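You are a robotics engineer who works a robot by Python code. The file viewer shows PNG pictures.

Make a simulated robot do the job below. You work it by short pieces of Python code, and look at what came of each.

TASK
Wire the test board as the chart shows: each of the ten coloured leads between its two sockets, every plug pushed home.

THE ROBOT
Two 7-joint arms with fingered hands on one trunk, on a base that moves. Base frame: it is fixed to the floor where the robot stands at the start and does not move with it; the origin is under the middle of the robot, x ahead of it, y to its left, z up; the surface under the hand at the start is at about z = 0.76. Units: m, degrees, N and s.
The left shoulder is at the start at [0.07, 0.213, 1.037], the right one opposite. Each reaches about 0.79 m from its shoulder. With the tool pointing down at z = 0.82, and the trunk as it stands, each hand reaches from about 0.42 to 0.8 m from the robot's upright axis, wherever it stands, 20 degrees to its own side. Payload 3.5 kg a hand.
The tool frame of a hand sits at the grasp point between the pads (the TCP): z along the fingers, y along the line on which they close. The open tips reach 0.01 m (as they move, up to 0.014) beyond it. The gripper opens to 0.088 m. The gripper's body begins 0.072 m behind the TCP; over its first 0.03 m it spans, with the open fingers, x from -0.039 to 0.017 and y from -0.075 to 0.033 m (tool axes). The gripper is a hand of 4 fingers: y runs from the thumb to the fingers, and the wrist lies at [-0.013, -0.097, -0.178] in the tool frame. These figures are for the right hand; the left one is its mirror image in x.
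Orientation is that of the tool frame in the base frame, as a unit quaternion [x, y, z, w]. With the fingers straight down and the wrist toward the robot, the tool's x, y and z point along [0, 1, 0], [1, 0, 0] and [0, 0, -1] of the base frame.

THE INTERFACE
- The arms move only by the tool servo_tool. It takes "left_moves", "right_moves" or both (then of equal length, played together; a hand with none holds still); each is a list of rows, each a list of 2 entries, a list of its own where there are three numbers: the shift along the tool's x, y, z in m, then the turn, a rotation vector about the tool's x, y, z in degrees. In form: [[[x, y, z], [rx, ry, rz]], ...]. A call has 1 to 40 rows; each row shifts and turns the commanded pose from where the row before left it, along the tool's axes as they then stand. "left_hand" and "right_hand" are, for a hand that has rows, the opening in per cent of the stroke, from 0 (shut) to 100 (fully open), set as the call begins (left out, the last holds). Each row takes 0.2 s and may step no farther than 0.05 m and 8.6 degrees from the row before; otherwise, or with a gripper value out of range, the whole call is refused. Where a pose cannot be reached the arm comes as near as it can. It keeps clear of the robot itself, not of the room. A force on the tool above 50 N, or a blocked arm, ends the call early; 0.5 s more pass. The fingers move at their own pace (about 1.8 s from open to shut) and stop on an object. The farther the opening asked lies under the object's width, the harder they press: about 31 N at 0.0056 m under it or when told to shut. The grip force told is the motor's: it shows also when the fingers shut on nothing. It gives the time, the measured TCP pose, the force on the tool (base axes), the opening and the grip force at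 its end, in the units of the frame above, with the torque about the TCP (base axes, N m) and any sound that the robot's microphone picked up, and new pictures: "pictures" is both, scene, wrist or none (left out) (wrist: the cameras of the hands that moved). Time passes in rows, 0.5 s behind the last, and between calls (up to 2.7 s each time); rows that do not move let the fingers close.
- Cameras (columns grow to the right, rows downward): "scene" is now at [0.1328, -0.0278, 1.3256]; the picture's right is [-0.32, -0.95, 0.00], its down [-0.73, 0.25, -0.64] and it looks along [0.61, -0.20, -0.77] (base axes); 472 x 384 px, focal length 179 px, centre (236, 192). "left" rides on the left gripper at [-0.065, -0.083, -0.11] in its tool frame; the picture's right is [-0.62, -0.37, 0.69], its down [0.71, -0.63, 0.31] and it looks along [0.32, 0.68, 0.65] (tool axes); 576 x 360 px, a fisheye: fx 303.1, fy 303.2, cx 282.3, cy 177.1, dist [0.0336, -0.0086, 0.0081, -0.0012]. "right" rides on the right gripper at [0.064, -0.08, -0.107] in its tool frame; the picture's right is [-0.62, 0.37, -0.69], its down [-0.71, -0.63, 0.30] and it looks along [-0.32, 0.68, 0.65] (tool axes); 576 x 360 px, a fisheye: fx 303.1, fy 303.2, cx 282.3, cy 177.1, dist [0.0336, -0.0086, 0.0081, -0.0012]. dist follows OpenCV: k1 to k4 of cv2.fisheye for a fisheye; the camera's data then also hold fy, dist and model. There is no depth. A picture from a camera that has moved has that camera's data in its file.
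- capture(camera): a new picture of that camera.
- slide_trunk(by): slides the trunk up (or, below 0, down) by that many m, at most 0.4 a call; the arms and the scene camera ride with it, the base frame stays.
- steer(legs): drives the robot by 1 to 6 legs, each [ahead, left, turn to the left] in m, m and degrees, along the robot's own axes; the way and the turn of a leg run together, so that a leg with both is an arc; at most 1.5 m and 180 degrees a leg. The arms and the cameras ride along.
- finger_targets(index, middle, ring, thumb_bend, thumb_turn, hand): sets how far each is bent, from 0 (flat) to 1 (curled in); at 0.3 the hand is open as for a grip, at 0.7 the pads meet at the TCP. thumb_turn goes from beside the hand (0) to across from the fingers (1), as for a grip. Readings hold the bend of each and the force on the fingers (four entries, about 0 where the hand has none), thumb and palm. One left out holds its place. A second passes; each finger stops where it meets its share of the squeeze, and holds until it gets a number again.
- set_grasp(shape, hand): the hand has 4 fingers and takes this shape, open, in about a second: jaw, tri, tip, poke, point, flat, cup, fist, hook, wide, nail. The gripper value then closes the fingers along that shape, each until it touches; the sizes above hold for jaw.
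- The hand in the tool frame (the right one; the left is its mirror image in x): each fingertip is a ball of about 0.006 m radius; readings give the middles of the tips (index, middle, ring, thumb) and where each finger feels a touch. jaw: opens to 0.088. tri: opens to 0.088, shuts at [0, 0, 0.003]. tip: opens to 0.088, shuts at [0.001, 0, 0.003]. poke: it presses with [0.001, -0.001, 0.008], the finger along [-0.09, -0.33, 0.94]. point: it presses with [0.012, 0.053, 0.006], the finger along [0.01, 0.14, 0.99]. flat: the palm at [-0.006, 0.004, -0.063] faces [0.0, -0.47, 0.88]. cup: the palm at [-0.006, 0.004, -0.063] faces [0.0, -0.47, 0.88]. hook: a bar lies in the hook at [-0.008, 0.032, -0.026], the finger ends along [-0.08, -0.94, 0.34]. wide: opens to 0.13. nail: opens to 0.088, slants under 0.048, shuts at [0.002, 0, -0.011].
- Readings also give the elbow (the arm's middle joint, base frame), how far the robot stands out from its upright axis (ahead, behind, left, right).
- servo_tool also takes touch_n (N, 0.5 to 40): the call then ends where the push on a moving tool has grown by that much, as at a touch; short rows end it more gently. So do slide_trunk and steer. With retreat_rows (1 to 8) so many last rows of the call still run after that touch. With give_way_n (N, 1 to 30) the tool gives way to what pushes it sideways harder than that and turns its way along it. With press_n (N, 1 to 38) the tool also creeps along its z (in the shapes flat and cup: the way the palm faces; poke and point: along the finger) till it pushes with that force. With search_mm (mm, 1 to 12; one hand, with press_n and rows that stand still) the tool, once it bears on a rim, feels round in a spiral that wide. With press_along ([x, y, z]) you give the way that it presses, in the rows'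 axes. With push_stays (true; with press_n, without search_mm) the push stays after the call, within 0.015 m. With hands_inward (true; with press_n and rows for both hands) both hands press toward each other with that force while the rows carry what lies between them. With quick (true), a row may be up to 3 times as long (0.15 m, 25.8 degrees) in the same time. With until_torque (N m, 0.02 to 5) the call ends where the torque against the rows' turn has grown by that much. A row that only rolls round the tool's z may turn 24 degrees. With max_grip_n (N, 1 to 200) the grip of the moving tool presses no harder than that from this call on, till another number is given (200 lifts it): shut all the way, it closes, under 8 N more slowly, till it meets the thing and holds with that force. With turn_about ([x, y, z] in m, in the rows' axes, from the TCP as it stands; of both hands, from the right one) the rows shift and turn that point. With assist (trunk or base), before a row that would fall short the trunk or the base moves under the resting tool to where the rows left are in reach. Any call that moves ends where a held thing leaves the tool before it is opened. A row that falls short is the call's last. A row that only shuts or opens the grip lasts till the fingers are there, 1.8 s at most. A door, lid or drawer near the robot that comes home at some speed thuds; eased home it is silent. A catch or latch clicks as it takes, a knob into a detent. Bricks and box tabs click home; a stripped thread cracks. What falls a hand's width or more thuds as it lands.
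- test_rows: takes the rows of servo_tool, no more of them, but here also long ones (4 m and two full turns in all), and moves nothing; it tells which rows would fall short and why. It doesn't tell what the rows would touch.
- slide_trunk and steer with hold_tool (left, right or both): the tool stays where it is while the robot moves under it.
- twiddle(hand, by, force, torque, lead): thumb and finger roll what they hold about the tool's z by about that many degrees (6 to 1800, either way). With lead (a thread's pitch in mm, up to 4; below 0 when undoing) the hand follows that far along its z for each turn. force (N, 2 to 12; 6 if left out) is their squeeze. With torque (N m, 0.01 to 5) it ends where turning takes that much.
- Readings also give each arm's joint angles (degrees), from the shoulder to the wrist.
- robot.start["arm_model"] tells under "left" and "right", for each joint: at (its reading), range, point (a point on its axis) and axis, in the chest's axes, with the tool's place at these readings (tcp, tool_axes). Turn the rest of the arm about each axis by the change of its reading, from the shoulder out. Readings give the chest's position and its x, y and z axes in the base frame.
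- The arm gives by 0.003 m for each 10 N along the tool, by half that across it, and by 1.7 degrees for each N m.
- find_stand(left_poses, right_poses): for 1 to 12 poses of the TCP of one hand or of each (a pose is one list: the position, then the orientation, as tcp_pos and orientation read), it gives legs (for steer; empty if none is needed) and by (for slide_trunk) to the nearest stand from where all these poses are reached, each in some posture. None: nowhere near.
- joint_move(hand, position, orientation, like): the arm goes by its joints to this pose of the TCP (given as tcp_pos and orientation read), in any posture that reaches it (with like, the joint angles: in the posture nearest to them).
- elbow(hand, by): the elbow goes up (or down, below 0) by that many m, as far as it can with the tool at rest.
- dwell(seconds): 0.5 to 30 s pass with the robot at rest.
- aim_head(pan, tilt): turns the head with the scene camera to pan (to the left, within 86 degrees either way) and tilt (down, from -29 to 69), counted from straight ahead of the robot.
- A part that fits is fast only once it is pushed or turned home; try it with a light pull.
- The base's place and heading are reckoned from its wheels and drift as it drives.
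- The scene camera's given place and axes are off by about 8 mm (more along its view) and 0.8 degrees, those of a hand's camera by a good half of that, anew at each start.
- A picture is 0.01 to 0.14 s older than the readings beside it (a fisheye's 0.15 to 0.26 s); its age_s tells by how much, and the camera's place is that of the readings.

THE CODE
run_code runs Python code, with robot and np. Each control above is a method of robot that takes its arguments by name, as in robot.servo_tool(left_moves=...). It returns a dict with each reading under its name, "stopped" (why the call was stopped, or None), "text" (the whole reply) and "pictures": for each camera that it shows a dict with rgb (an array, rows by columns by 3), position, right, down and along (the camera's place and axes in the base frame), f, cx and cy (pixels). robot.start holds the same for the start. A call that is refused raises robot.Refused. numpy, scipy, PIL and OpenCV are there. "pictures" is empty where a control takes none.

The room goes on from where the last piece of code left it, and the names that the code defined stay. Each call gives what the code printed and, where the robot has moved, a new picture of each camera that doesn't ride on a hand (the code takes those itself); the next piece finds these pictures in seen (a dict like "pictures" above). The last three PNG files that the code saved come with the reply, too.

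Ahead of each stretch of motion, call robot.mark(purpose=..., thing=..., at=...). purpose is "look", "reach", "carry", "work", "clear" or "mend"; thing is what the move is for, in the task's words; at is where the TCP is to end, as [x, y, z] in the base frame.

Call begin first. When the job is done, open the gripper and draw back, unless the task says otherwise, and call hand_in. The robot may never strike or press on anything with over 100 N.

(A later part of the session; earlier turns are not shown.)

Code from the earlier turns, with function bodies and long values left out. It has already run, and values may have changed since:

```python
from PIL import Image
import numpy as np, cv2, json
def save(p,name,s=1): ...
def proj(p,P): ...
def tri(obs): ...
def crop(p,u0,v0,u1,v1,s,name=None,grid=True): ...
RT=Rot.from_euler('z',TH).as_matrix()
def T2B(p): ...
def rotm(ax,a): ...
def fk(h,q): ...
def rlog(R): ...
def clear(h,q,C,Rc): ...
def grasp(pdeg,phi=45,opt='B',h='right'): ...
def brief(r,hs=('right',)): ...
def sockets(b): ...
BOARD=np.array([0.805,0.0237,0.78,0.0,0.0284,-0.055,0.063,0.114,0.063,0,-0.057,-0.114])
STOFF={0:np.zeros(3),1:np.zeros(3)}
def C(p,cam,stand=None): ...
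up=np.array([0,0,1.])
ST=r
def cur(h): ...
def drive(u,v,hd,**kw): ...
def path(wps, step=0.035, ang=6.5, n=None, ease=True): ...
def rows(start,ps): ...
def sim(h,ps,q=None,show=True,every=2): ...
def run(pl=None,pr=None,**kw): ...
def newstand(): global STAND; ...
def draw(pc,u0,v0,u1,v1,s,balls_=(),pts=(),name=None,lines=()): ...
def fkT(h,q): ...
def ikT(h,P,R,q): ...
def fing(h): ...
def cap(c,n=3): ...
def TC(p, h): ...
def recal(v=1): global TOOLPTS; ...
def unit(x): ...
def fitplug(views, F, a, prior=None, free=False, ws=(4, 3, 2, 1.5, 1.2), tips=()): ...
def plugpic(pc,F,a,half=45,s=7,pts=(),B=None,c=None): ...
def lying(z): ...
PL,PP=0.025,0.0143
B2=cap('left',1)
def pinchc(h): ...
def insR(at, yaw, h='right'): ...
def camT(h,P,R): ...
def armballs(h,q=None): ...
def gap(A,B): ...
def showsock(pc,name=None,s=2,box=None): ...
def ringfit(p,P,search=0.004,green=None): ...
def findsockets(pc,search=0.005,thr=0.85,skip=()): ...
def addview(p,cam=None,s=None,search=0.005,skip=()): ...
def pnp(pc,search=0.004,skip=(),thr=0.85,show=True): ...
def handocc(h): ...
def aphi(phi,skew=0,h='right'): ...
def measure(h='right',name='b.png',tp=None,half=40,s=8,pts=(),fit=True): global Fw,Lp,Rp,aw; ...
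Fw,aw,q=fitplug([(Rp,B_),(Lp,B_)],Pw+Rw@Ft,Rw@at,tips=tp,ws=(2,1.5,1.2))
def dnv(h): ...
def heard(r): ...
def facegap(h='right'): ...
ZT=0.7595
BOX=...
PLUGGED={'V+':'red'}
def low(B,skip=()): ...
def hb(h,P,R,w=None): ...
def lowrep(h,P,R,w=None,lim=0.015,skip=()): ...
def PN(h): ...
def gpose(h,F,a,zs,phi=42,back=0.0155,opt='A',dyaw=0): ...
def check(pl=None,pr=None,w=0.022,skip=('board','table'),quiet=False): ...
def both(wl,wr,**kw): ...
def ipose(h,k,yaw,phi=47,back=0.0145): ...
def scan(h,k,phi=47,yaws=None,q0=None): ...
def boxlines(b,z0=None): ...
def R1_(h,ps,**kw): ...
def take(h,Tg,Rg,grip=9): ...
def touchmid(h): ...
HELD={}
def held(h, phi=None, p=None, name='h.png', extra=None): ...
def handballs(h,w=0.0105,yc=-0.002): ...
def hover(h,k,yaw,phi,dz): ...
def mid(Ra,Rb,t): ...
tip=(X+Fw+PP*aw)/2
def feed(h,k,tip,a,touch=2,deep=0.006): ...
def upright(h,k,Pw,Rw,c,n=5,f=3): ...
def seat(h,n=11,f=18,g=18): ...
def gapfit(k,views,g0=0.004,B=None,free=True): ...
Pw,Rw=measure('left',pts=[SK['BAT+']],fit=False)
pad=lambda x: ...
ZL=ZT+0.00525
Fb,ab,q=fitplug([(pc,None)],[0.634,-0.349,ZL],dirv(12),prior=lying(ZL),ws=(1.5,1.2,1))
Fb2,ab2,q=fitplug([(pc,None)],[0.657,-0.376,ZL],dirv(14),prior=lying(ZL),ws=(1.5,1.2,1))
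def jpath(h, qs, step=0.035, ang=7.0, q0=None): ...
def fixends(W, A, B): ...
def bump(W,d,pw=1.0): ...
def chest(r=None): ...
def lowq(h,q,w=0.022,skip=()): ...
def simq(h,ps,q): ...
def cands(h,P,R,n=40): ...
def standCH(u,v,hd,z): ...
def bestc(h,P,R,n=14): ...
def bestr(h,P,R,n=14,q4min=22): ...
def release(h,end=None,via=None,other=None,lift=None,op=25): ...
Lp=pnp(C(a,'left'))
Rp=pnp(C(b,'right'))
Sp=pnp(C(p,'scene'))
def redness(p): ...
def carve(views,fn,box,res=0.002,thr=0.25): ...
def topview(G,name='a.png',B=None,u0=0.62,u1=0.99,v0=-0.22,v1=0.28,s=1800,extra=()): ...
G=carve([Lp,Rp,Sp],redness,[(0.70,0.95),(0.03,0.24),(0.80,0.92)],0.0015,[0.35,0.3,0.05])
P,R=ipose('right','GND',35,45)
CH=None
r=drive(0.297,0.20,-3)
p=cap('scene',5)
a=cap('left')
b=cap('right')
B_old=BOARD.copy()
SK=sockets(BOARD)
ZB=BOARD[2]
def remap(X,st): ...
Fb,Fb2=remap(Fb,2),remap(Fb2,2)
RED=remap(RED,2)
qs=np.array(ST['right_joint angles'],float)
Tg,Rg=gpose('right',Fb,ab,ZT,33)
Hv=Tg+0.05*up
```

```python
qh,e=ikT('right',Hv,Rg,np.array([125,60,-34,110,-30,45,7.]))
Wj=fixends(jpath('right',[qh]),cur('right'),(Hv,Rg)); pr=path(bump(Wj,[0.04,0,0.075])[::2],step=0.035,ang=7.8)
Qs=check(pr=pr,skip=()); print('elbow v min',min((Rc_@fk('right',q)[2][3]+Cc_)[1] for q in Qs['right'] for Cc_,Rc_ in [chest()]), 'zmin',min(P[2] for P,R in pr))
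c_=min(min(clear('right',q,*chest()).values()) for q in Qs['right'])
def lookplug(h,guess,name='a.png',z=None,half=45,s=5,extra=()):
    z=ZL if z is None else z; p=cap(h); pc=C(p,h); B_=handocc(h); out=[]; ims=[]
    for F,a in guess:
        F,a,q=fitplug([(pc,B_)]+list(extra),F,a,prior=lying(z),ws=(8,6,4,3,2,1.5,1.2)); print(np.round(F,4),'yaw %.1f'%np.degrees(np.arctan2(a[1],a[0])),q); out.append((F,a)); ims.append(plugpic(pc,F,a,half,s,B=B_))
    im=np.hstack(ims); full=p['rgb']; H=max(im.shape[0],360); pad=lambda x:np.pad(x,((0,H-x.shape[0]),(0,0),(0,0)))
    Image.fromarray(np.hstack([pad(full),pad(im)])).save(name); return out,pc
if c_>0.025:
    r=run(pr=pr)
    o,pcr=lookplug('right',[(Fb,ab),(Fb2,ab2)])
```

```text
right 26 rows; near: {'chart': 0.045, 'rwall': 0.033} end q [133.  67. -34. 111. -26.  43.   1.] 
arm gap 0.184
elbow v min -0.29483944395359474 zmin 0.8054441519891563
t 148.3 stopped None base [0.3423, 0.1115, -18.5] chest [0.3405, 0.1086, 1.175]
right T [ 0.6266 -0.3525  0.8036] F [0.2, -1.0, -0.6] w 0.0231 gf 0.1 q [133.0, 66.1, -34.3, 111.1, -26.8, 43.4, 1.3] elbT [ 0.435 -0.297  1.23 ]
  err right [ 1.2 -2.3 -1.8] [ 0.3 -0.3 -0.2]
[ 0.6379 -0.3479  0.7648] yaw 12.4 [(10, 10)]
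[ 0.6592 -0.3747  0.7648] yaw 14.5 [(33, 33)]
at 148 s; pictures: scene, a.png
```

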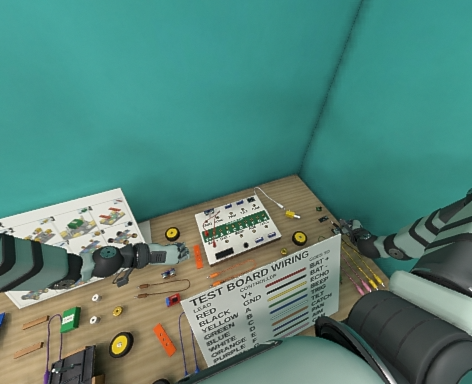

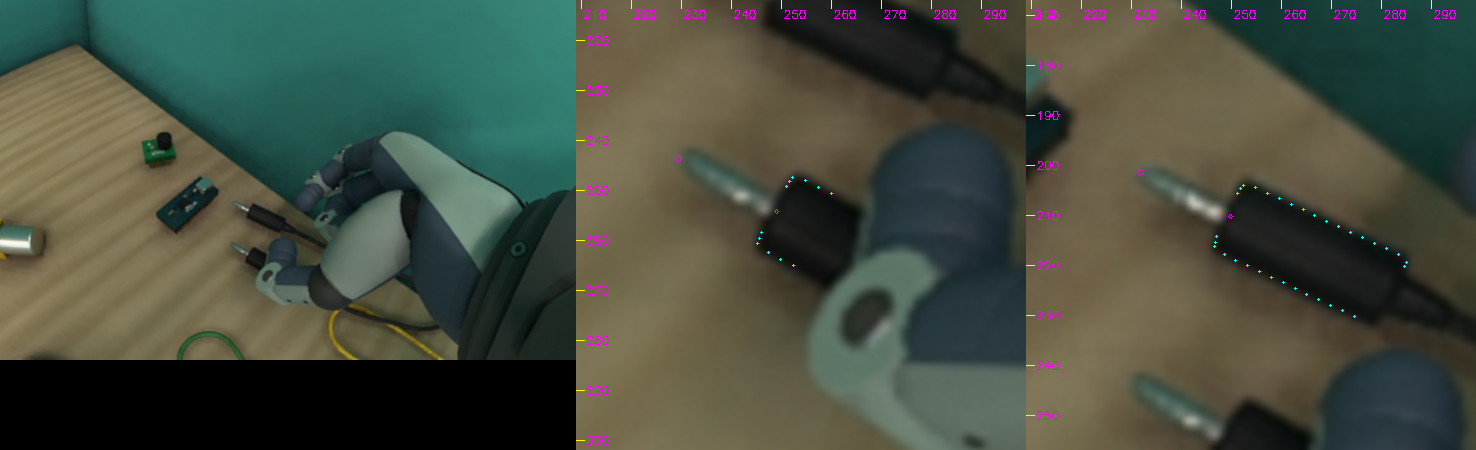

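```python
Fb,ab,q=fitplug([(pcr,handocc('right'))],*o[0],prior=lying(ZL),ws=(2,1.5,1.2),tips=[(pcr,230.2,242.2)]); print(Fb,np.degrees(np.arctan2(ab[1],ab[0])),q)
Fb2,ab2=o[1]
Tg,Rg=gpose('right',Fb,ab,ZT,33); print(np.round(Tg-cur('right')[0],4))
check(pr=path([cur('right'),(Tg,Rg)],step=0.01),skip=('table',))
robot.mark(purpose='reach',thing='black lead, first plug',at=list(T2B(Tg)))
take('right',Tg,Rg)
im=held('right',33)
```

```text
[ 0.6379076  -0.34804337  0.76476913] 8.080221229996624 [(10, 10)]
[ 0.0002  0.0009 -0.0482]
right 7 rows; near: {'rwall': 0.031} end q [112.  81.  -3. 104. -17.  47.  -5.] 
arm gap 0.286
t 151.2 stopped stopped in row 11 (right hand): the force on the tool changed by as much as was asked; the commanded pose now lies on the row's line, as far along as the tool got base [0.3423, 0.1115, -18.5] chest [0.3419, 0.1099, 1.1716]
right T [ 0.6242 -0.3528  0.7561] F [-0.2, -0.4, 1.6] w 0.022 gf 0.0 q [119.1, 82.0, -8.7, 105.5, -16.9, 46.8, -7.0] elbT [ 0.389 -0.313  1.166]
  err right [-2.6 -1.1  8.7] [-0.3  0.5  0.4]
touch z of pinch 0.7664
right ff [1.3, 0.0, 0.1, 0.0, 0.0, 0.1] tips [0.0021, 0.0172, -0.0094] [0.0025, -0.0174, -0.0119] ['right_touch: [[0.0008, 0.0293, -0.0118], -, -, -]']
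t 153.2 stopped None base [0.3423, 0.1115, -18.5] chest [0.342, 0.1097, 1.1717]
right T [ 0.6255 -0.3522  0.7563] F [-0.1, -0.3, 0.5] w 0.0064 gf 9.0 q [118.7, 82.1, -8.2, 105.5, -16.9, 46.8, -7.1] elbT [ 0.389 -0.313  1.166]
  err right [1.3 0.6 0.2] [-0.  -0.   0.1]
right ff [7.7, 0.0, 0.0, 0.0, 7.4, 0.0] tips [0.0029, 0.007, -0.0114] [0.002, -0.012, -0.0116] ['right_touch: [[0.0036, 0.0044, -0.0106], -, -, [0.0023, -0.0084, -0.0108]]']
phi 35.8 skew -0.7 off -0.6 along 15.9 [(20, 20)]
at 154 s; pictures: scene, h.png
```

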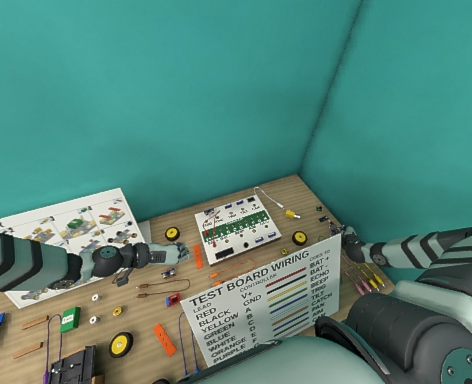

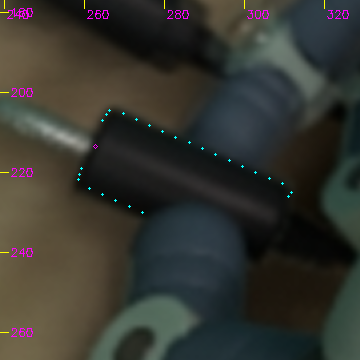

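```python
P,R=cur('right'); g=lambda ps_,b_:grasp(ps_,b_,'A','right')
print(np.round(np.degrees(rlog(g(215,-45).T@insR(aphi(45),35))),1))
wp=[(P,R),(P+0.03*up,R),(np.array([0.622,-0.345,0.90]),g(14,31)),(np.array([0.63,-0.33,1.03]),g(35,24)),(np.array([0.66,-0.29,1.115]),g(75,10)),
    (np.array([0.71,-0.22,1.14]),g(130,-12)),(np.array([0.76,-0.15,1.14]),g(180,-33)),(np.array([0.79,-0.10,1.13]),g(215,-45))]
pr=path(wp,step=0.03,ang=7); print(len(pr)); Qs=check(pr=pr,skip=('table',)); sim('right',pr,every=4);
```

```text
[ 0. -0.  0.]
38
right 38 rows; near: {'rwall': 0.035} end q [140.  35. -12.  72. -83. -58. -99.] 
arm gap 0.286
0 [ 0.626 -0.352  0.773] [135.  80. -24. 108. -15.  47.  -5.] elb [ 0.39 -0.31  1.18] rwall 0.036 
4 [ 0.622 -0.346  0.891] [152.  48. -51. 124. -21.  39.  11.] elb [ 0.45 -0.25  1.32] rwall 0.038 
8 [ 0.628 -0.333  1.014] [165.  25. -63. 126. -29.  11.   3.] elb [ 0.43 -0.17  1.42] rwall 0.039 
12 [ 0.644 -0.311  1.087] [169.  16. -64. 119. -36. -12. -11.] elb [ 0.42 -0.12  1.44] rwall 0.057 
16 [ 0.666 -0.281  1.121] [168.  13. -60. 111. -43. -25. -25.] elb [ 0.42 -0.11  1.44] rwall 0.083 
20 [ 0.69  -0.249  1.136] [167.  12. -56. 108. -50. -29. -43.] elb [ 0.43 -0.1   1.44] rwall 0.101 
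24 [ 0.714 -0.214  1.14 ] [163.  11. -52. 105. -58. -32. -61.] elb [ 0.45 -0.1   1.44] rwall 0.117 
28 [ 0.74  -0.179  1.14 ] [160.  15. -47. 101. -67. -33. -80.] elb [ 0.46 -0.12  1.43] rwall 0.109 
32 [ 0.765 -0.142  1.14 ] [154.  20. -39.  92. -76. -39. -94.] elb [ 0.49 -0.14  1.41] rwall 0.098 
36 [ 0.788 -0.104  1.131] [142.  33. -17.  75. -83. -55. -99.] elb [ 0.52 -0.19  1.35] rwall 0.085 
37 [ 0.79 -0.1   1.13] [140.  35. -12.  72. -83. -58. -99.] elb [ 0.52 -0.2   1.33] rwall 0.086 
right clear {'chart': 0.054, 'sheet': 0.505, 'rwall': 0.035, 'bwall': 0.185} end q [140.  35. -12.  72. -83. -58. -99.]
at 154 s; pictures: none, as the robot has not moved
```

```python
wp=[(P,R),(P+0.03*up,R),(np.array([0.628,-0.348,0.90]),g(14,33)),(np.array([0.645,-0.34,1.02]),g(40,30)),(np.array([0.68,-0.31,1.105]),g(85,20)),
    (np.array([0.735,-0.235,1.125]),g(140,0)),(np.array([0.79,-0.13,1.12]),g(195,-22))]
pr=path(wp,step=0.03,ang=7); print(len(pr)); Qs=check(pr=pr,skip=('table',)); Q=np.array(Qs['right']); print(np.round(Q.min(0)),np.round(Q.max(0)))
t=robot.test_rows(right_moves=rows(cur('right'),pr)); print(t['text'][:600])
```

```text
34
right 34 rows; near: {'rwall': 0.012} end q [139.  27. -21.  67. -83. -57. -72.] 
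arm gap 0.286
[134.  27. -66.  67. -83. -57. -72.] [166.  80. -21. 124. -15.  47.  11.]
every row is in reach
right fingertips at the last pose, as now bent (base frame): [[0.715, -0.336, 1.129], [0.711, -0.344, 1.17], [0.722, -0.346, 1.181], [0.717, -0.355, 1.132]]
at 154 s; pictures: scene
```

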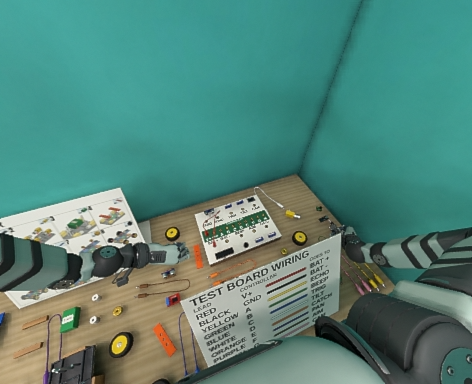

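```python
wp=[(P,R),(P+0.03*up,R),(np.array([0.628,-0.347,0.90]),g(12,33)),(np.array([0.645,-0.33,1.02]),g(35,28)),(np.array([0.68,-0.285,1.105]),g(80,15)),
    (np.array([0.735,-0.215,1.125]),g(138,-3)),(np.array([0.79,-0.13,1.12]),g(195,-22))]
pr=path(wp,step=0.03,ang=7); Qs=check(pr=pr,skip=('table',)); c_=min(min(clear('right',q,*chest()).values()) for q in Qs['right'])
def views(name='w.png',box=None,s=2):
    global Sc,Lc,Rc_
    p=cap('scene'); a=cap('left'); b=cap('right'); Sc,Lc,Rc_=C(p,'scene'),C(a,'left'),C(b,'right')
    top=np.hstack([a['rgb'],b['rgb']]); box=box or (160,150,352,280); im=crop(p,*box,1152/(box[2]-box[0]))
    Image.fromarray(np.vstack([top,im[:,:1152]])).save(name)
if c_>0.028:
    robot.mark(purpose='carry',thing='black lead',at=list(T2B(pr[-1][0])))
    r=run(pr=pr); fing('right'); print(heard(r)); held('right'); views(box=(160,130,400,300))
```

```text
right 34 rows; near: {'rwall': 0.035} end q [140.  28. -20.  68. -81. -58. -74.] 
arm gap 0.286
t 162.0 stopped None base [0.3423, 0.1115, -18.5] chest [0.3427, 0.11, 1.1749]
right T [ 0.7881 -0.1293  1.1225] F [0.1, 0.3, 0.1] w 0.0048 gf 9.1 q [144.1, 28.7, -18.8, 73.5, -72.7, -60.0, -80.4] elbT [ 0.52  -0.173  1.365]
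  err right [-1.9  0.7  2.5] [ 0.  -0.3 -0.2]
right ff [8.0, 0.0, 0.0, 0.0, 7.7, 0.0] tips [0.0045, 0.006, -0.0102] [0.002, -0.012, -0.0116] ['right_touch: [[0.0051, 0.0027, -0.009], -, -, [0.0021, -0.0076, -0.0097]]']
[]
phi 31.9 skew 0.1 off -1.2 along 15.2 [(16, 15)]
at 164 s; pictures: scene, h.png, w.png
```

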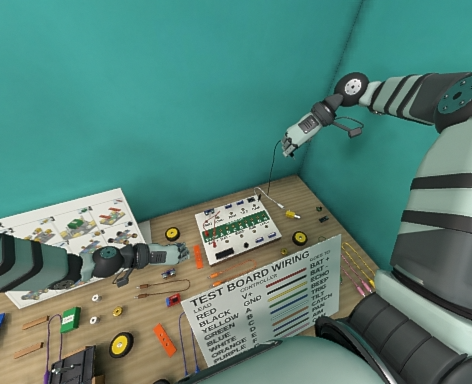

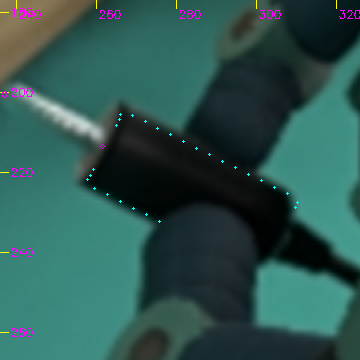

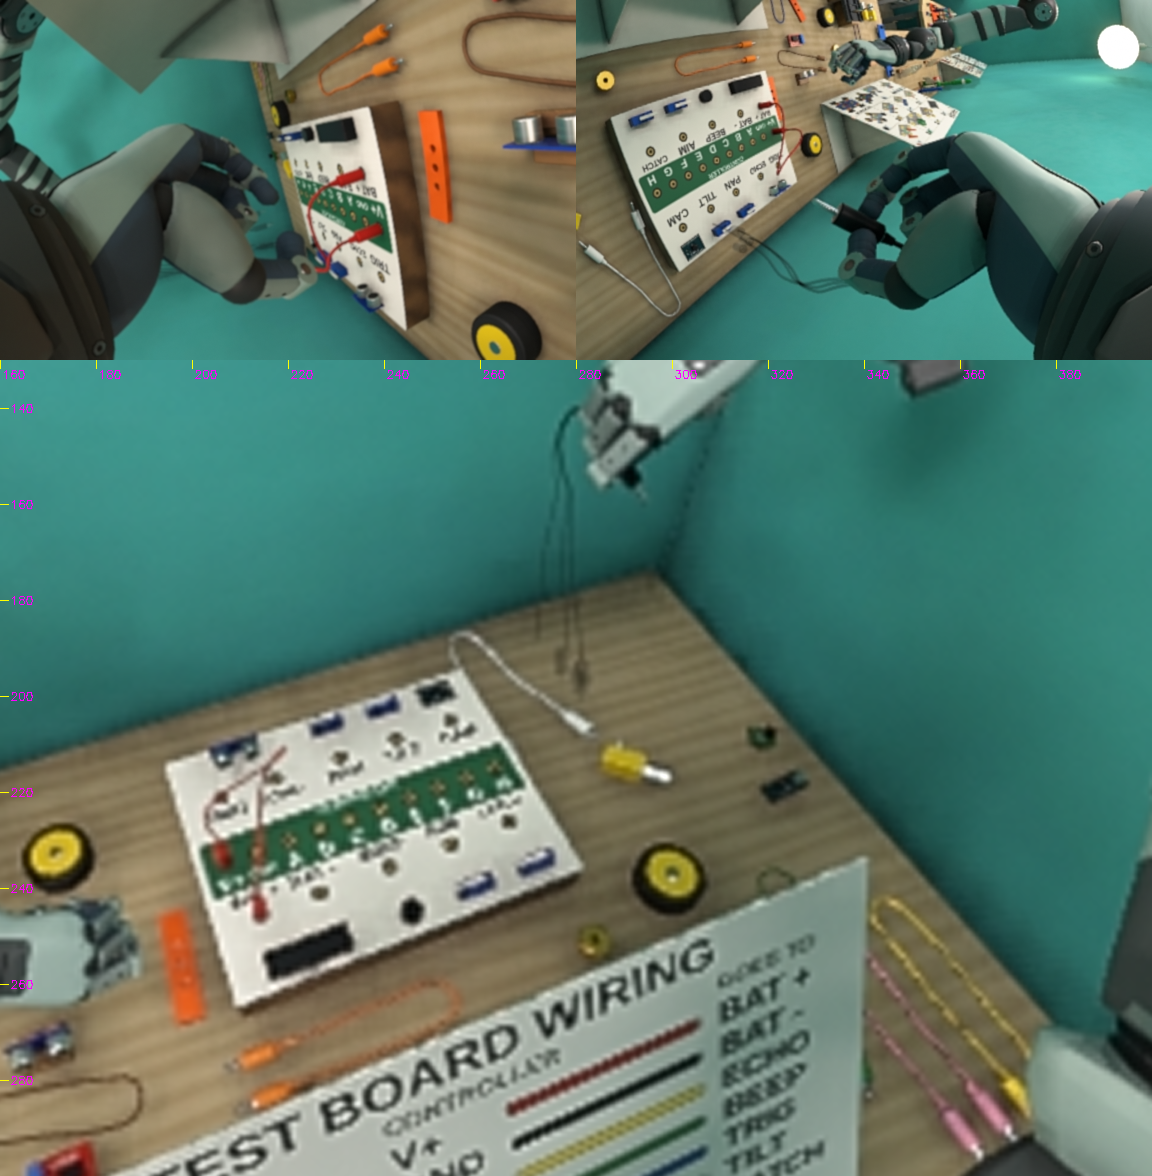

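```python
p=cap('scene',1); b=cap('right',1); Sc,Rc_=C(p,'scene'),C(b,'right')
Image.fromarray(np.hstack([crop(p,240,130,320,230,6),crop(b,100,180,280,330,4)])).save('a.png')
```

```text
at 167 s; pictures: a.png
```

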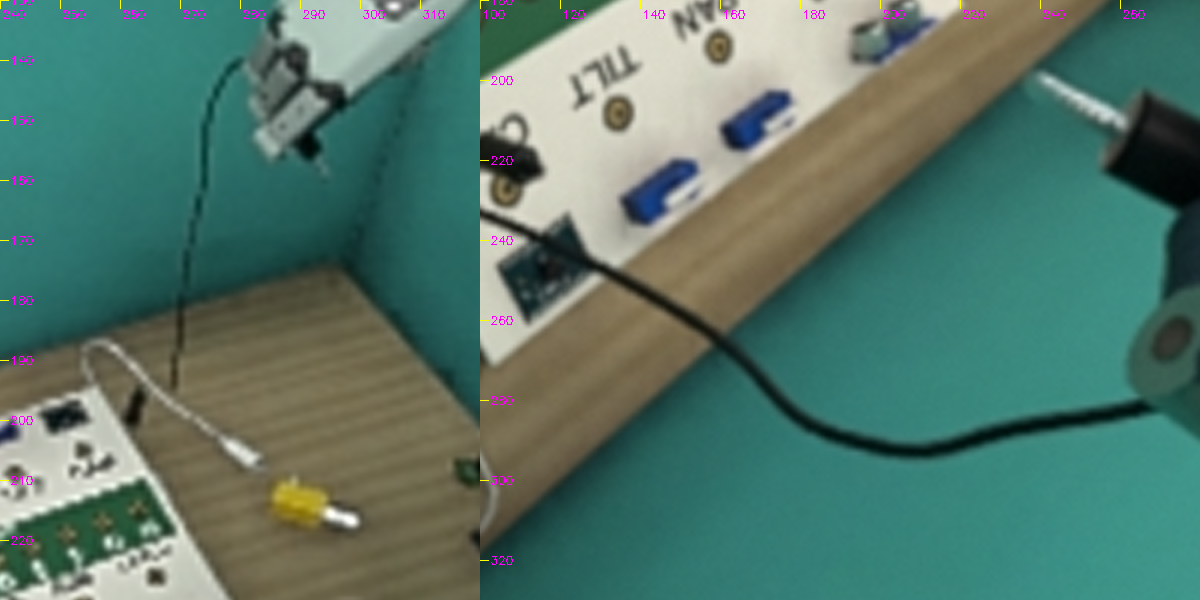

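```python
S_=[];T_=[]
for i in range(7):
    r1=robot.capture(camera='scene'); r2=robot.capture(camera='right'); S_.append(r1['pictures']['scene']['rgb']); T_.append(r2['pictures']['right']['rgb'])
print(r2['text'][:300])
p['rgb']=np.min(S_,0); b['rgb']=np.min(T_,0)
Image.fromarray(np.hstack([crop(p,240,130,320,230,6),crop(b,60,160,280,330,3.53)[:600]])).save('a.png')
```

```text
taken
at 171 s; pictures: a.png
```

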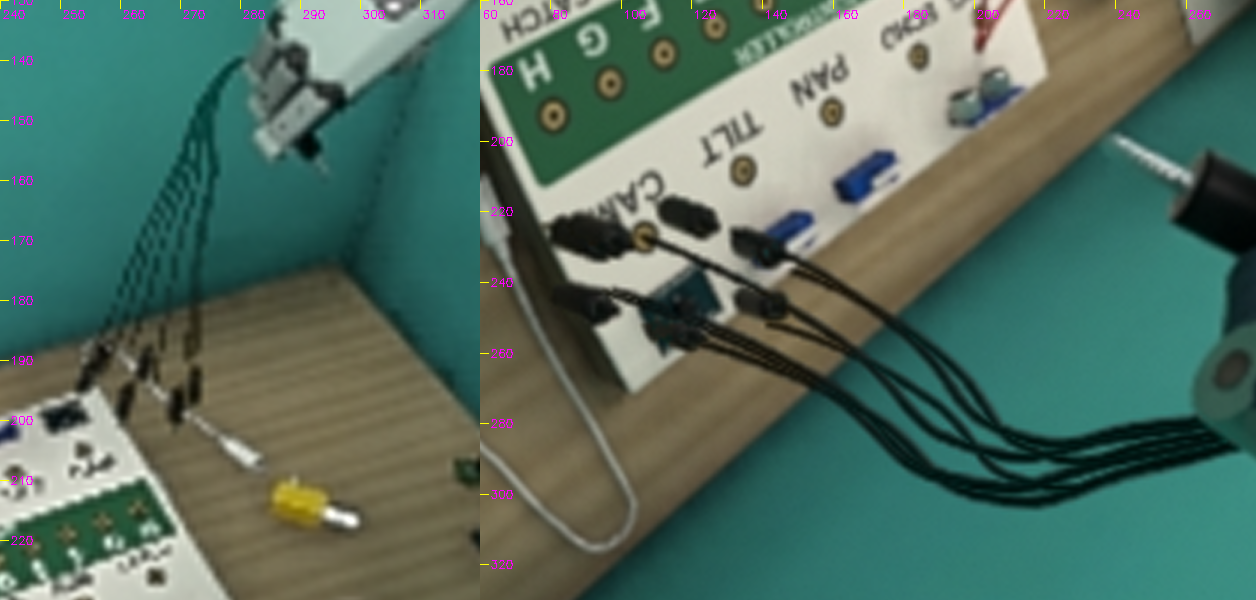

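```python
X,e=tri([(Sc,263.5,195),(Rc_,114,238)]); P,R=cur('right'); print(X,e,'rel TCP',X-P)
print(SK['GND'],SK['BAT-'])
scan('right','GND',45,[20,35,50,65],q0=np.array(ST['right_joint angles']))
scan('left','BAT-',45,[-30,-15,0,15,30],q0=np.array(ST['left_joint angles']))
```

```text
[ 0.83956375 -0.10869318  0.87264137] [array([-0.3, -0.5]), array([-1.6, -1.4])] rel TCP [ 0.05147734  0.02065185 -0.24985863]
[0.78837588 0.13089318 0.7959192 ] [0.73485301 0.09423611 0.7959192 ]
GND 20 low V+ 0.003 (25) chart 0.099 [ 100.    1.   -4.   92.  -56.   11. -131.]
GND 35 low BAT+ 0.005 (31) chart 0.092 [  97.    3.   -4.   81.  -60.   -6. -134.]
GND 50 low BAT+ 0.005 (29) chart 0.080 [  93.   12.   12.   72.  -48.  -32. -145.]
GND 65 low BAT+ 0.011 (29) chart 0.062 [  87.   13.   23.   59.  -41.  -55. -153.]
BAT- -30 low BAT+ 0.000 (20) chart 0.090 [  98.   -3.   21.   96.  -33.   16. -135.]
BAT- -15 low BAT+ 0.002 (19) chart 0.058 [  96.   -1.   29.  102.  -22.   33. -130.]
BAT- 0 low BAT+ 0.003 (17) chart 0.030 [  91.    1.   40.  104.   -7.   49. -121.]
BAT- 15 low BAT+ 0.007 (17) chart 0.010 [  71.    9.   64.  102.    5.   64. -132.]
BAT- 30 low bat 0.006 (17) chart -0.002 [  58.    7.   74.   98.  -12.   79. -153.]
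at 171 s; pictures: none, as the robot has not moved
```

```python
Ph,Rh=hover('right','GND',38,45,0.008); print(Ph)
wp=[(P,R),(np.array([0.772,-0.09,1.085]),g(199,-25)),(np.array([0.765,-0.045,1.04]),g(204,-30)),(np.array([0.762,0.02,0.96]),g(211,-38)),(np.array([0.765,0.065,0.875]),g(217,-44)),
    (Ph+np.array([-0.004,-0.022,0.008]),Rh),(Ph,Rh)]
pr=path(wp,step=0.017,ang=4); Qs=check(pr=pr,w=0.01); print(lowrep('right',Ph,Rh,0.01,lim=0.03))
robot.mark(purpose='carry',thing='black lead, first plug to GND',at=list(T2B(Ph)))
r=run(pr=pr+[pr[-1]]); fing('right'); print(heard(r)); held('right'); views(box=(170,170,310,270))
```

```text
[0.79851255 0.14220434 0.82838975]
right 26 rows; near: {'V+': 0.007} end q [ 100.    1.   -6.   81.  -62.   -9. -132.] 
arm gap 0.113
{'V+': (0.007, 24), 'BAT+': (0.021, 29)}
t 177.7 stopped None base [0.3423, 0.1115, -18.5] chest [0.3424, 0.1099, 1.1745]
right T [0.8003 0.1402 0.8291] F [0.6, -1.6, -0.4] w 0.005 gf 9.1 q [101.2, 3.0, -3.2, 82.4, -59.8, -10.6, -133.7] elbT [ 0.651 -0.048  1.203]
  err right [ 1.8 -2.   0.7] [ 0.1  0.1 -0. ]
right ff [8.0, 0.1, 0.0, 0.0, 7.9, 0.0] tips [0.0045, 0.006, -0.0102] [0.002, -0.012, -0.0116] ['right_touch: [[0.005, 0.0035, -0.0095], -, -, [0.0029, -0.0091, -0.0084]]']
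[]
phi 33.9 skew 2.3 off -0.8 along 15.8 [(23, 21)]
at 178 s; pictures: scene, h.png, w.png
```

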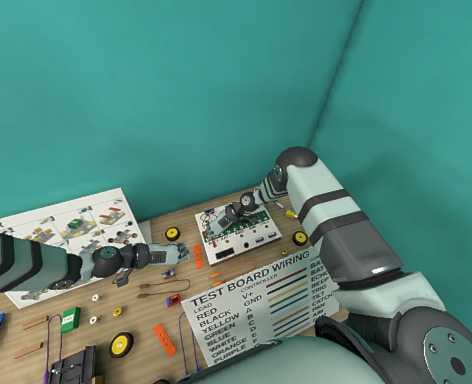

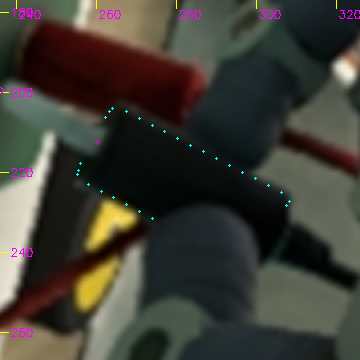

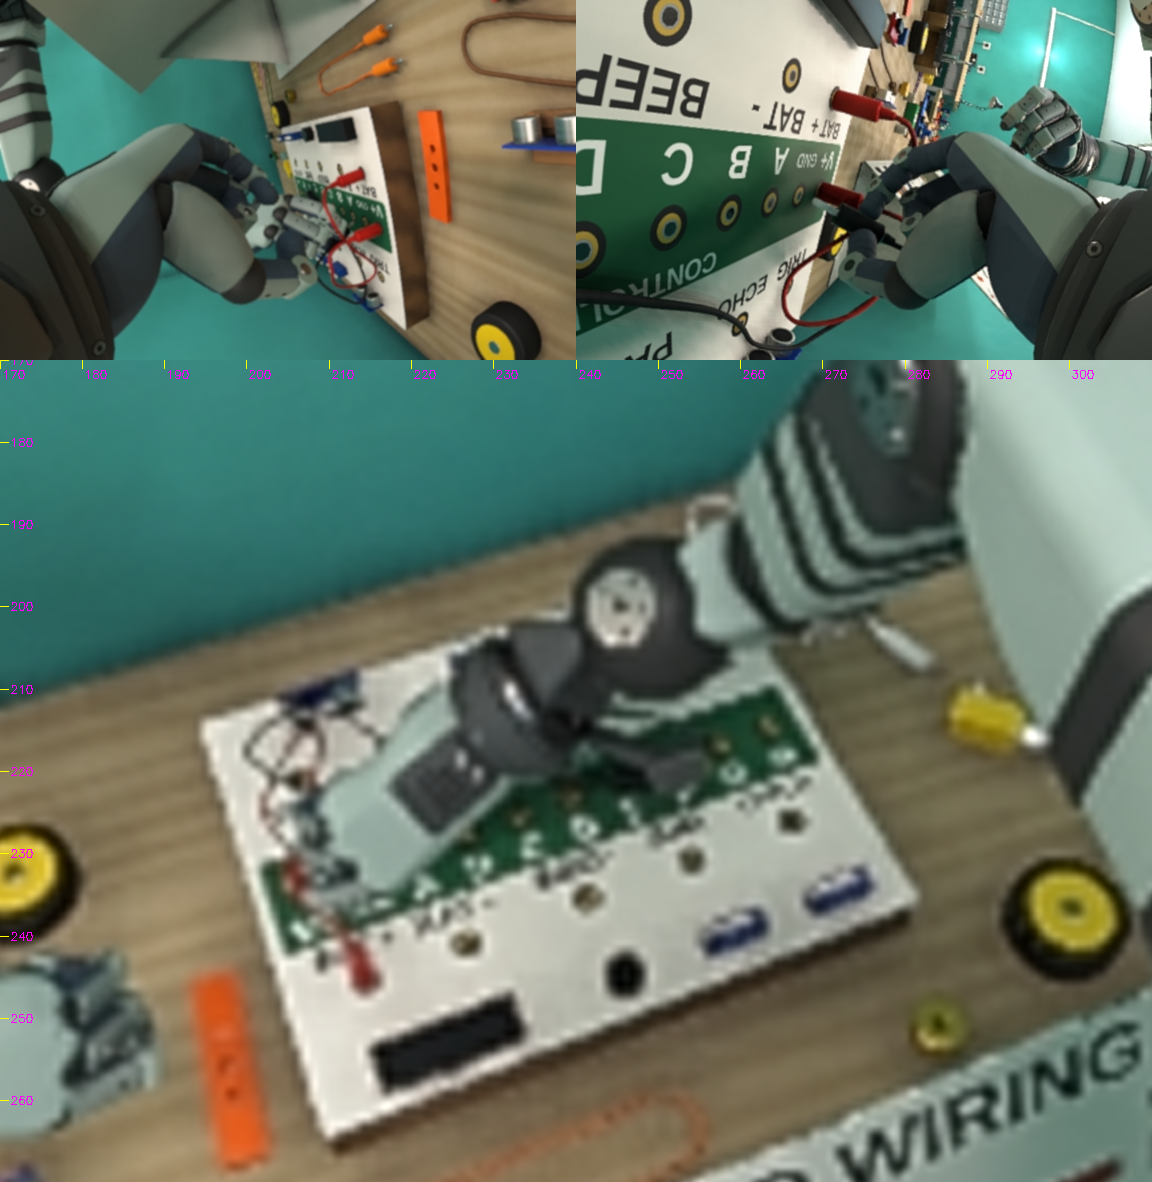

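```python
def meas(h,k,name='b.png',half=36,s=7,refit=False):
    # own camera: pnp on the sockets, the plug from the in-hand fit
    global Pw,Rw,Fw,aw,A_,B2,tip
    o='left' if h=='right' else 'right'; P,R=cur(h); ph=cap(h); po=cap(o); A_=pnp(C(ph,h),search=0.003); B2=pnp(C(po,o),search=0.003)
    if refit: held(h,p=ph,name=None)
    t=TC(ph,h); Rw=np.column_stack([A_['right'],A_['down'],A_['along']])@np.column_stack([t['right'],t['down'],t['along']]).T; Pw=A_['position']-Rw@t['position']
    F,a,c=HELD[h]; Fw,aw=Pw+Rw@F,Rw@a; tip=Fw+PP*aw; B_=handocc(h)
    print('tip rel socket mm',np.round((tip-SK[k])*1e3,1),'axis',np.round(aw,3),'pose diff',np.round((Pw-P)*1e3,1))
    ims=[plugpic(p,Fw,aw,hf,s*half/hf,B=B_,pts=[SK[k]],c=proj(p,Fw+0.006*aw)) for p,hf in ((A_,half),(B2,half*0.75))]; n=min(i.shape[0] for i in ims)
    Image.fromarray(np.hstack([i[:n] for i in ims])).save(name)
meas('right','GND')
```

```text
pnp 2 rms 0.05 [ 0.5 -0.7  2.1] [ 0.02 -0.01  0.01]
pnp 6 rms 0.10 [ 0.4  0.1 -1.1] [-0.   -0.09 -0.07]
tip rel socket mm [0.3 1.4 7.5] axis [-0.176 -0.088 -0.98 ] pose diff [-1.4  2.4 -0.2]
at 178 s; pictures: b.png
```

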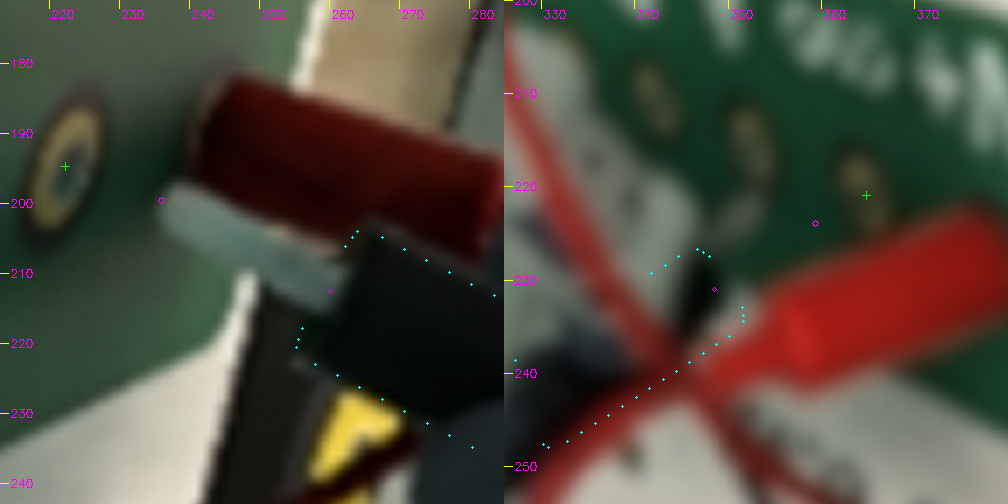

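```python
a=cap('left',8); b=cap('right',5); B2=pnp(C(a,'left'),search=0.004); A_=pnp(C(b,'right'),search=0.005,thr=0.75); print(A_.get('socks'),B2.get('socks'))
print(tri([(A_,236,199.5),(B2,354,220.3)]),tip)
x=dict(B2); x['rgb']=np.clip((B2['rgb']/255.)**0.6*255,0,255); y=dict(A_); y['rgb']=np.clip((A_['rgb']/255.)**0.6*255,0,255)
Image.fromarray(np.hstack([draw(x,325,200,385,255,10,pts=[SK['GND'],SK['A'],SK['B'],tip]),draw(y,60,120,280,280,3.44,pts=[SK[k] for k in SK])[:550]])).save('b.png')
```

```text
pnp 6 rms 0.10 [ 0.5  0.1 -1.2] [-0.   -0.09 -0.07]
pnp 3 rms 0.09 [ 0.5 -0.3  2.3] [ 0.17 -0.04 -0.03]
['A', 'B', 'C'] ['A', 'B', 'BAT-', 'BEEP', 'AIM', 'TRIG']
(array([0.78623856, 0.12510086, 0.80576226]), [array([-0.5, -1.2]), array([-0.2,  0.6])]) [0.78864908 0.13226498 0.80346669]
at 178 s; pictures: b.png
```

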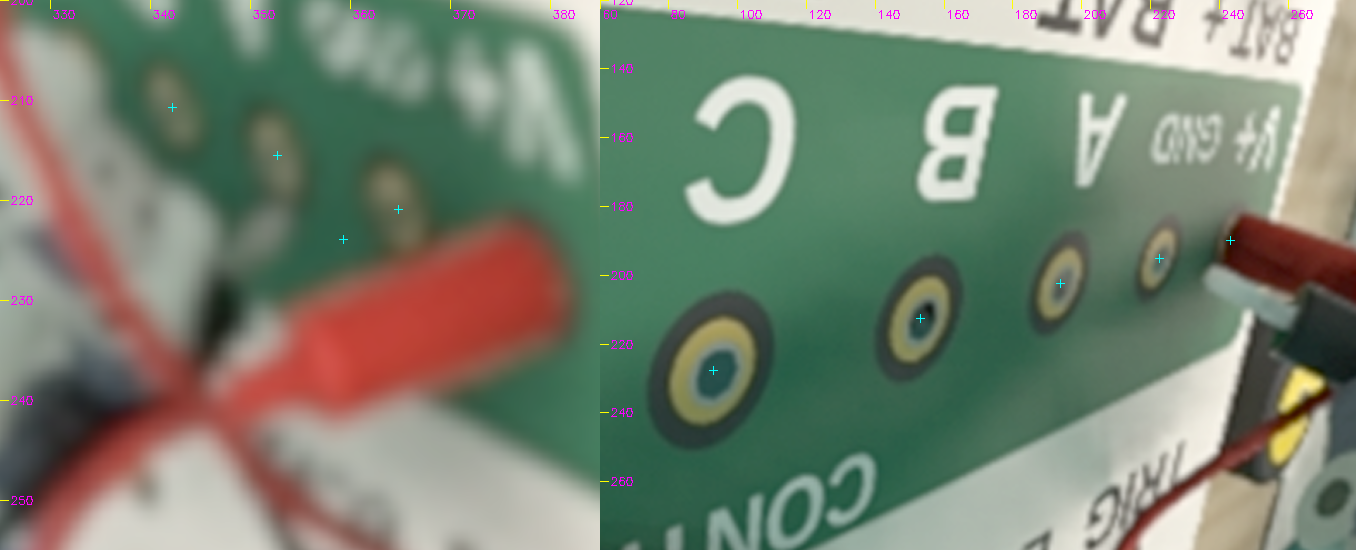

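```python
def fit2(h,k,t1,t2,name='b.png',half=36,s=7):
    global Fw,aw,tip
    X,e=tri([(A_,*t1),(B2,*t2)]); F,a,c=HELD[h]; cw=Pw+Rw@(F-((F-c)@a)*a); a0=unit(X-cw); B_=handocc(h)
    Fw,aw,q=fitplug([(A_,B_)],X-PP*a0,a0,ws=(3,2,1.5,1.2),tips=[(A_,*t1),(B2,*t2)],prior=lambda F,a:[(Rw.T@(F-((F-cw)@a)*a-cw))[1]/0.0005]); tip=Fw+PP*aw
    b=Rw.T@aw; print('tri',np.round((X-SK[k])*1e3,1),e,'fit tip',np.round((tip-SK[k])*1e3,1),'axis',np.round(aw,3),'phi %.1f skew %.1f'%(np.degrees(np.arctan2(b[2],abs(b[0]))),np.degrees(np.arcsin(b[1]))),'along %.1f'%((Fw-cw)@aw*1e3),q)
    HELD[h]=(Rw.T@(Fw-Pw),b,c)
    ims=[plugpic(p,Fw,aw,hf,s*half/hf,B=B_,pts=[SK[k]],c=proj(p,Fw+0.003*aw)) for p,hf in ((A_,half*1.25),(B2,half*0.75))]; n=min(i.shape[0] for i in ims)
    Image.fromarray(np.hstack([i[:n] for i in ims])).save(name)
fit2('right','GND',(236,199.3),(354,220.3))
```

```text
tri [-2.2 -5.8  9.8] [array([-0.5, -1.2]), array([-0.2,  0.5])] fit tip [-1.6 -5.3 10. ] axis [-0.264 -0.427 -0.865] phi 16.4 skew -9.9 along 14.9 [(23, 19)]
at 178 s; pictures: b.png
```

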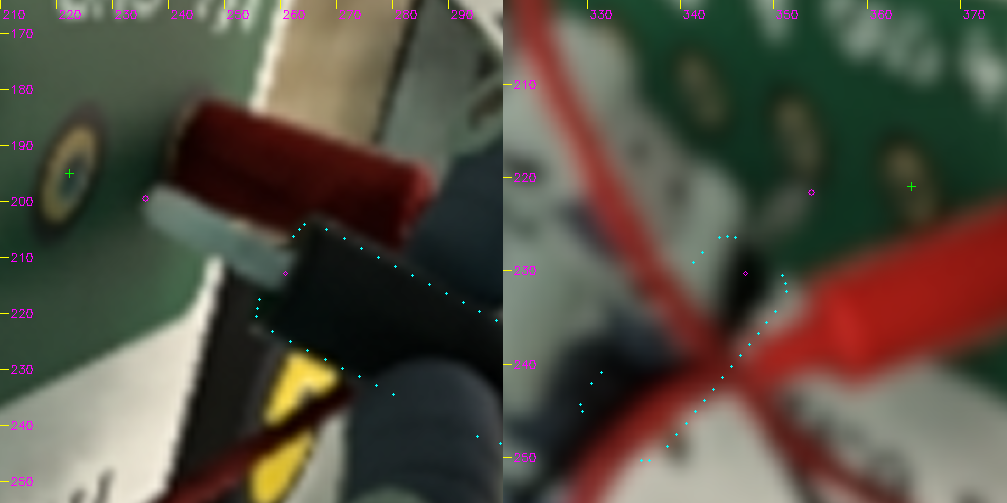

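```python
def aim(h,k,Rn=None,dz=0.003,n=3):
    P,R=cur(h); tt=Rw.T@(tip-Pw); Rn=R if Rn is None else Rn; Rwn=Rn@R.T@Rw
    Pn=SK[k]+dz*up-Rwn@tt+(P-Pw); return path([(P,R),(Pn,Rn)],n=n)+[(Pn,Rn)]
Rn=insR(aphi(39),38); ps=aim('right','GND',Rn); print(lowrep('right',*ps[-1],0.01,lim=0.02)); Pi,Ri=ipose('right','GND',38,39); print(lowrep('right',Pi,Ri,0.01,lim=0.02))
robot.mark(purpose='work',thing='black lead, first plug into GND',at=list(T2B(Pi)))
r=run(pr=ps); fing('right'); meas('right','GND')
```

```text
{'V+': (0.006, 24), 'BAT+': (0.016, 29)}
{'board': (0.007, 17), 'V+': (0.009, 24), 'BAT+': (0.006, 29)}
t 178.7 stopped None base [0.3423, 0.1115, -18.5] chest [0.3425, 0.1099, 1.1745]
right T [0.8011 0.1455 0.8224] F [-0.7, -0.1, -0.8] w 0.005 gf 9.0 q [97.8, 4.3, -2.5, 81.7, -62.4, -7.0, -139.6] elbT [ 0.651 -0.053  1.184]
  err right [ 1.1  1.6 -1.7] [-0.3  0.1  0. ]
right ff [8.1, 0.1, 0.1, 0.1, 8.0, 0.0] tips [0.0045, 0.006, -0.0102] [0.002, -0.012, -0.0116] ['right_touch: [[0.0042, 0.0033, -0.0097], -, -, [0.0029, -0.0086, -0.0092]]']
pnp 3 rms 0.11 [ 0.6 -0.6  0.4] [ 0.06  0.03 -0.  ]
pnp 4 rms 0.07 [ 0.6  0.2 -0.6] [ 0.02 -0.1  -0.09]
tip rel socket mm [1.2 0.6 1.8] axis [-0.194 -0.373 -0.907] pose diff [-1.2  1.5  0.2]
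at 179 s; pictures: scene, b.png
```

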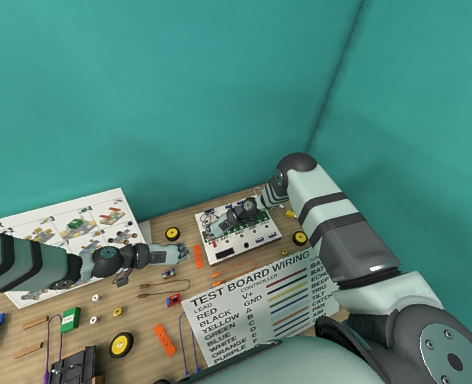

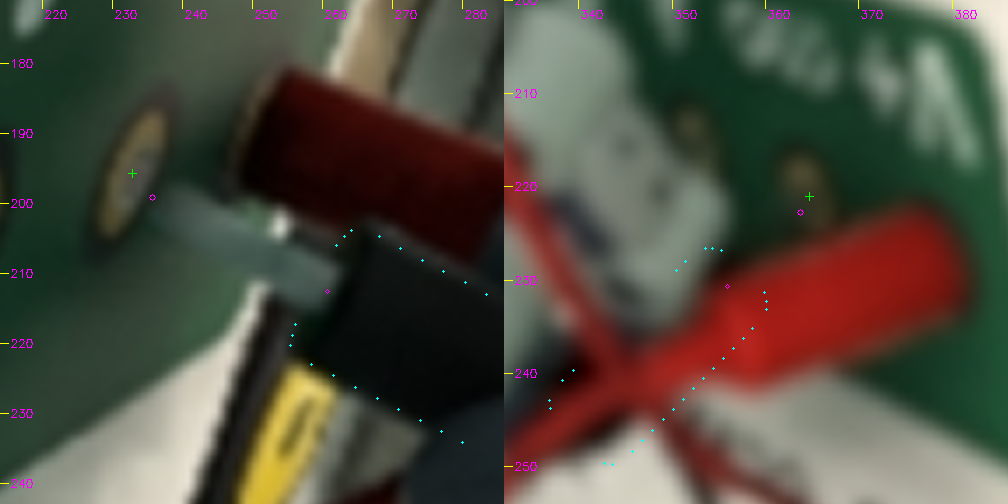

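```python
def feed(h,k,touch=2.5,deep=0.006):
    P,R=cur(h); S=SK[k]; ctr=tip-0.00165*aw; d=unit(0.3*aw-0.7*up); hgt=min(max(ctr[2]-0.00165-S[2],0.001),0.003)
    t0=S+0.00165*up+d*(hgt/d[2]); P0=P+t0-ctr
    ps=path([(P,R),(P0,R)],step=0.004,ease=False)+[(P0,R)]+[(P0+d*0.001*(i+1),R) for i in range(int((hgt+deep)/0.001))]
    r=R1_(h,ps,touch_n=touch); print('tip rel socket mm',np.round((tip+cur(h)[0]-P-S)*1e3,1),'F',r[h+'_contact_force']); fing(h)
feed('right','GND'); meas('right','GND')
```

```text
t 180.8 stopped stopped in row 7 (right hand): the force on the tool changed by as much as was asked; the commanded pose now lies on the row's line, as far along as the tool got base [0.3423, 0.1115, -18.5] chest [0.3425, 0.11, 1.1745]
right T [0.7982 0.1443 0.821 ] F [0.1, 0.1, 0.4] w 0.005 gf 9.0 q [97.6, 4.4, -2.8, 82.0, -62.6, -6.8, -140.1] elbT [ 0.649 -0.055  1.185]
  err right [-1.   0.6  5.5] [-0.   0.1  0. ]
tip rel socket mm [-1.7 -0.6  0.4] F [0.1, 0.1, 0.4]
right ff [8.4, 0.1, 0.0, 0.0, 8.2, 0.0] tips [0.0045, 0.006, -0.0102] [0.0018, -0.0123, -0.0122] ['right_touch: [[0.0038, 0.0027, -0.0088], -, -, [0.0025, -0.0084, -0.0091]]']
pnp 4 rms 0.09 [-0.1 -0.7  0.4] [ 0.09 -0.06 -0.01]
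pnp 3 rms 0.05 [ 0.2 -0.1 -0.7] [-0.03 -0.06 -0.11]
tip rel socket mm [-1.2 -1.4 -0.7] axis [-0.195 -0.375 -0.906] pose diff [-0.8  0.8 -0.9]
at 181 s; pictures: scene, b.png
```

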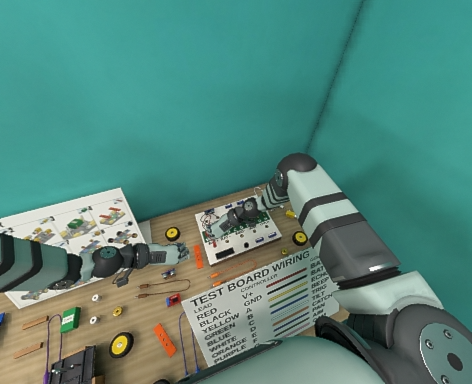

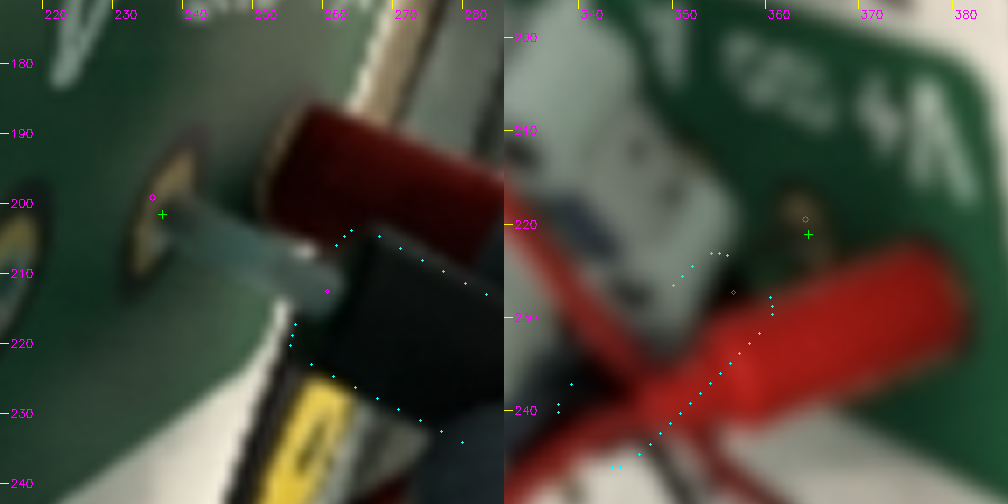

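```python
def pinchw(h):
    c=touchmid(h); c=pinchc(h) if c is None else (c+pinchc(h))/2; return Pw+Rw@c
def upright(h,k,f=3,rot=None,frac=1.0):
    F,a,c=HELD[h]; cw=Pw+Rw@(F-((F-c)@a)*a); d=SK[k]-cw; d[2]=0; n=int(max(3,np.ceil(np.linalg.norm(d)/0.0016))); print('pinch offset mm',np.round(d*1e3,1),'height',round(float(cw[2]-ZB)*1e3,1),'by touch',np.round((SK[k]-pinchw(h))*1e3,1))
    P,R=cur(h); ct_=R.T@(cw-Pw); Rn=R if rot is None else rot; ps=[(P,R)]
    for i in range(1,n+1):
        Ri=mid(R,Rn,i/n); ps.append((P+R@ct_+d*frac*i/n-Ri@ct_,Ri))
    r=R1_(h,ps+[ps[-1]]*2,press_n=f,press_along=dnv(h)); fing(h); print(heard(r),'mean F (T)',np.round(RT.T@np.array(r[h+'_mean force']),1)); return r
r=upright('right','GND'); meas('right','GND'); print('pinch rel socket',np.round((pinchw('right')-SK['GND'])*1e3,1))
```

```text
pinch offset mm [-4.4 -9.5  0. ] height 25.6 by touch [ -3.2  -5.8 -28.1]
t 183.1 stopped None base [0.3423, 0.1114, -18.5] chest [0.3422, 0.1103, 1.1745]
right T [0.7939 0.1369 0.8203] F [0.0, 1.2, 4.1] w 0.005 gf 9.2 q [97.7, 5.3, -3.7, 83.0, -63.5, -7.1, -141.3] elbT [ 0.648 -0.06   1.188]
  err right [ 0.1  2.1 -0.7] [ 0.1 -0.2  0. ]
right ff [9.1, 0.0, 0.0, 0.0, 8.9, 0.0] tips [0.0045, 0.006, -0.0102] [0.0018, -0.0123, -0.0122] ['right_touch: [[0.0052, 0.0034, -0.0076], -, -, [0.0024, -0.0084, -0.0089]]']
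[] mean F (T) [0.3 1.4 3.1]
pnp 4 rms 0.13 [ 0.8 -0.2  0.2] [ 0.09  0.05 -0.02]
pnp 3 rms 0.11 [ 0.3  0.1 -0.9] [ 0.03 -0.07 -0.11]
tip rel socket mm [ -5.3 -10.1  -0.2] axis [-0.191 -0.372 -0.908] pose diff [-0.6 -0.6  0.3]
pinch rel socket [-1.1 -2.8 28.2]
at 183 s; pictures: scene, b.png
```

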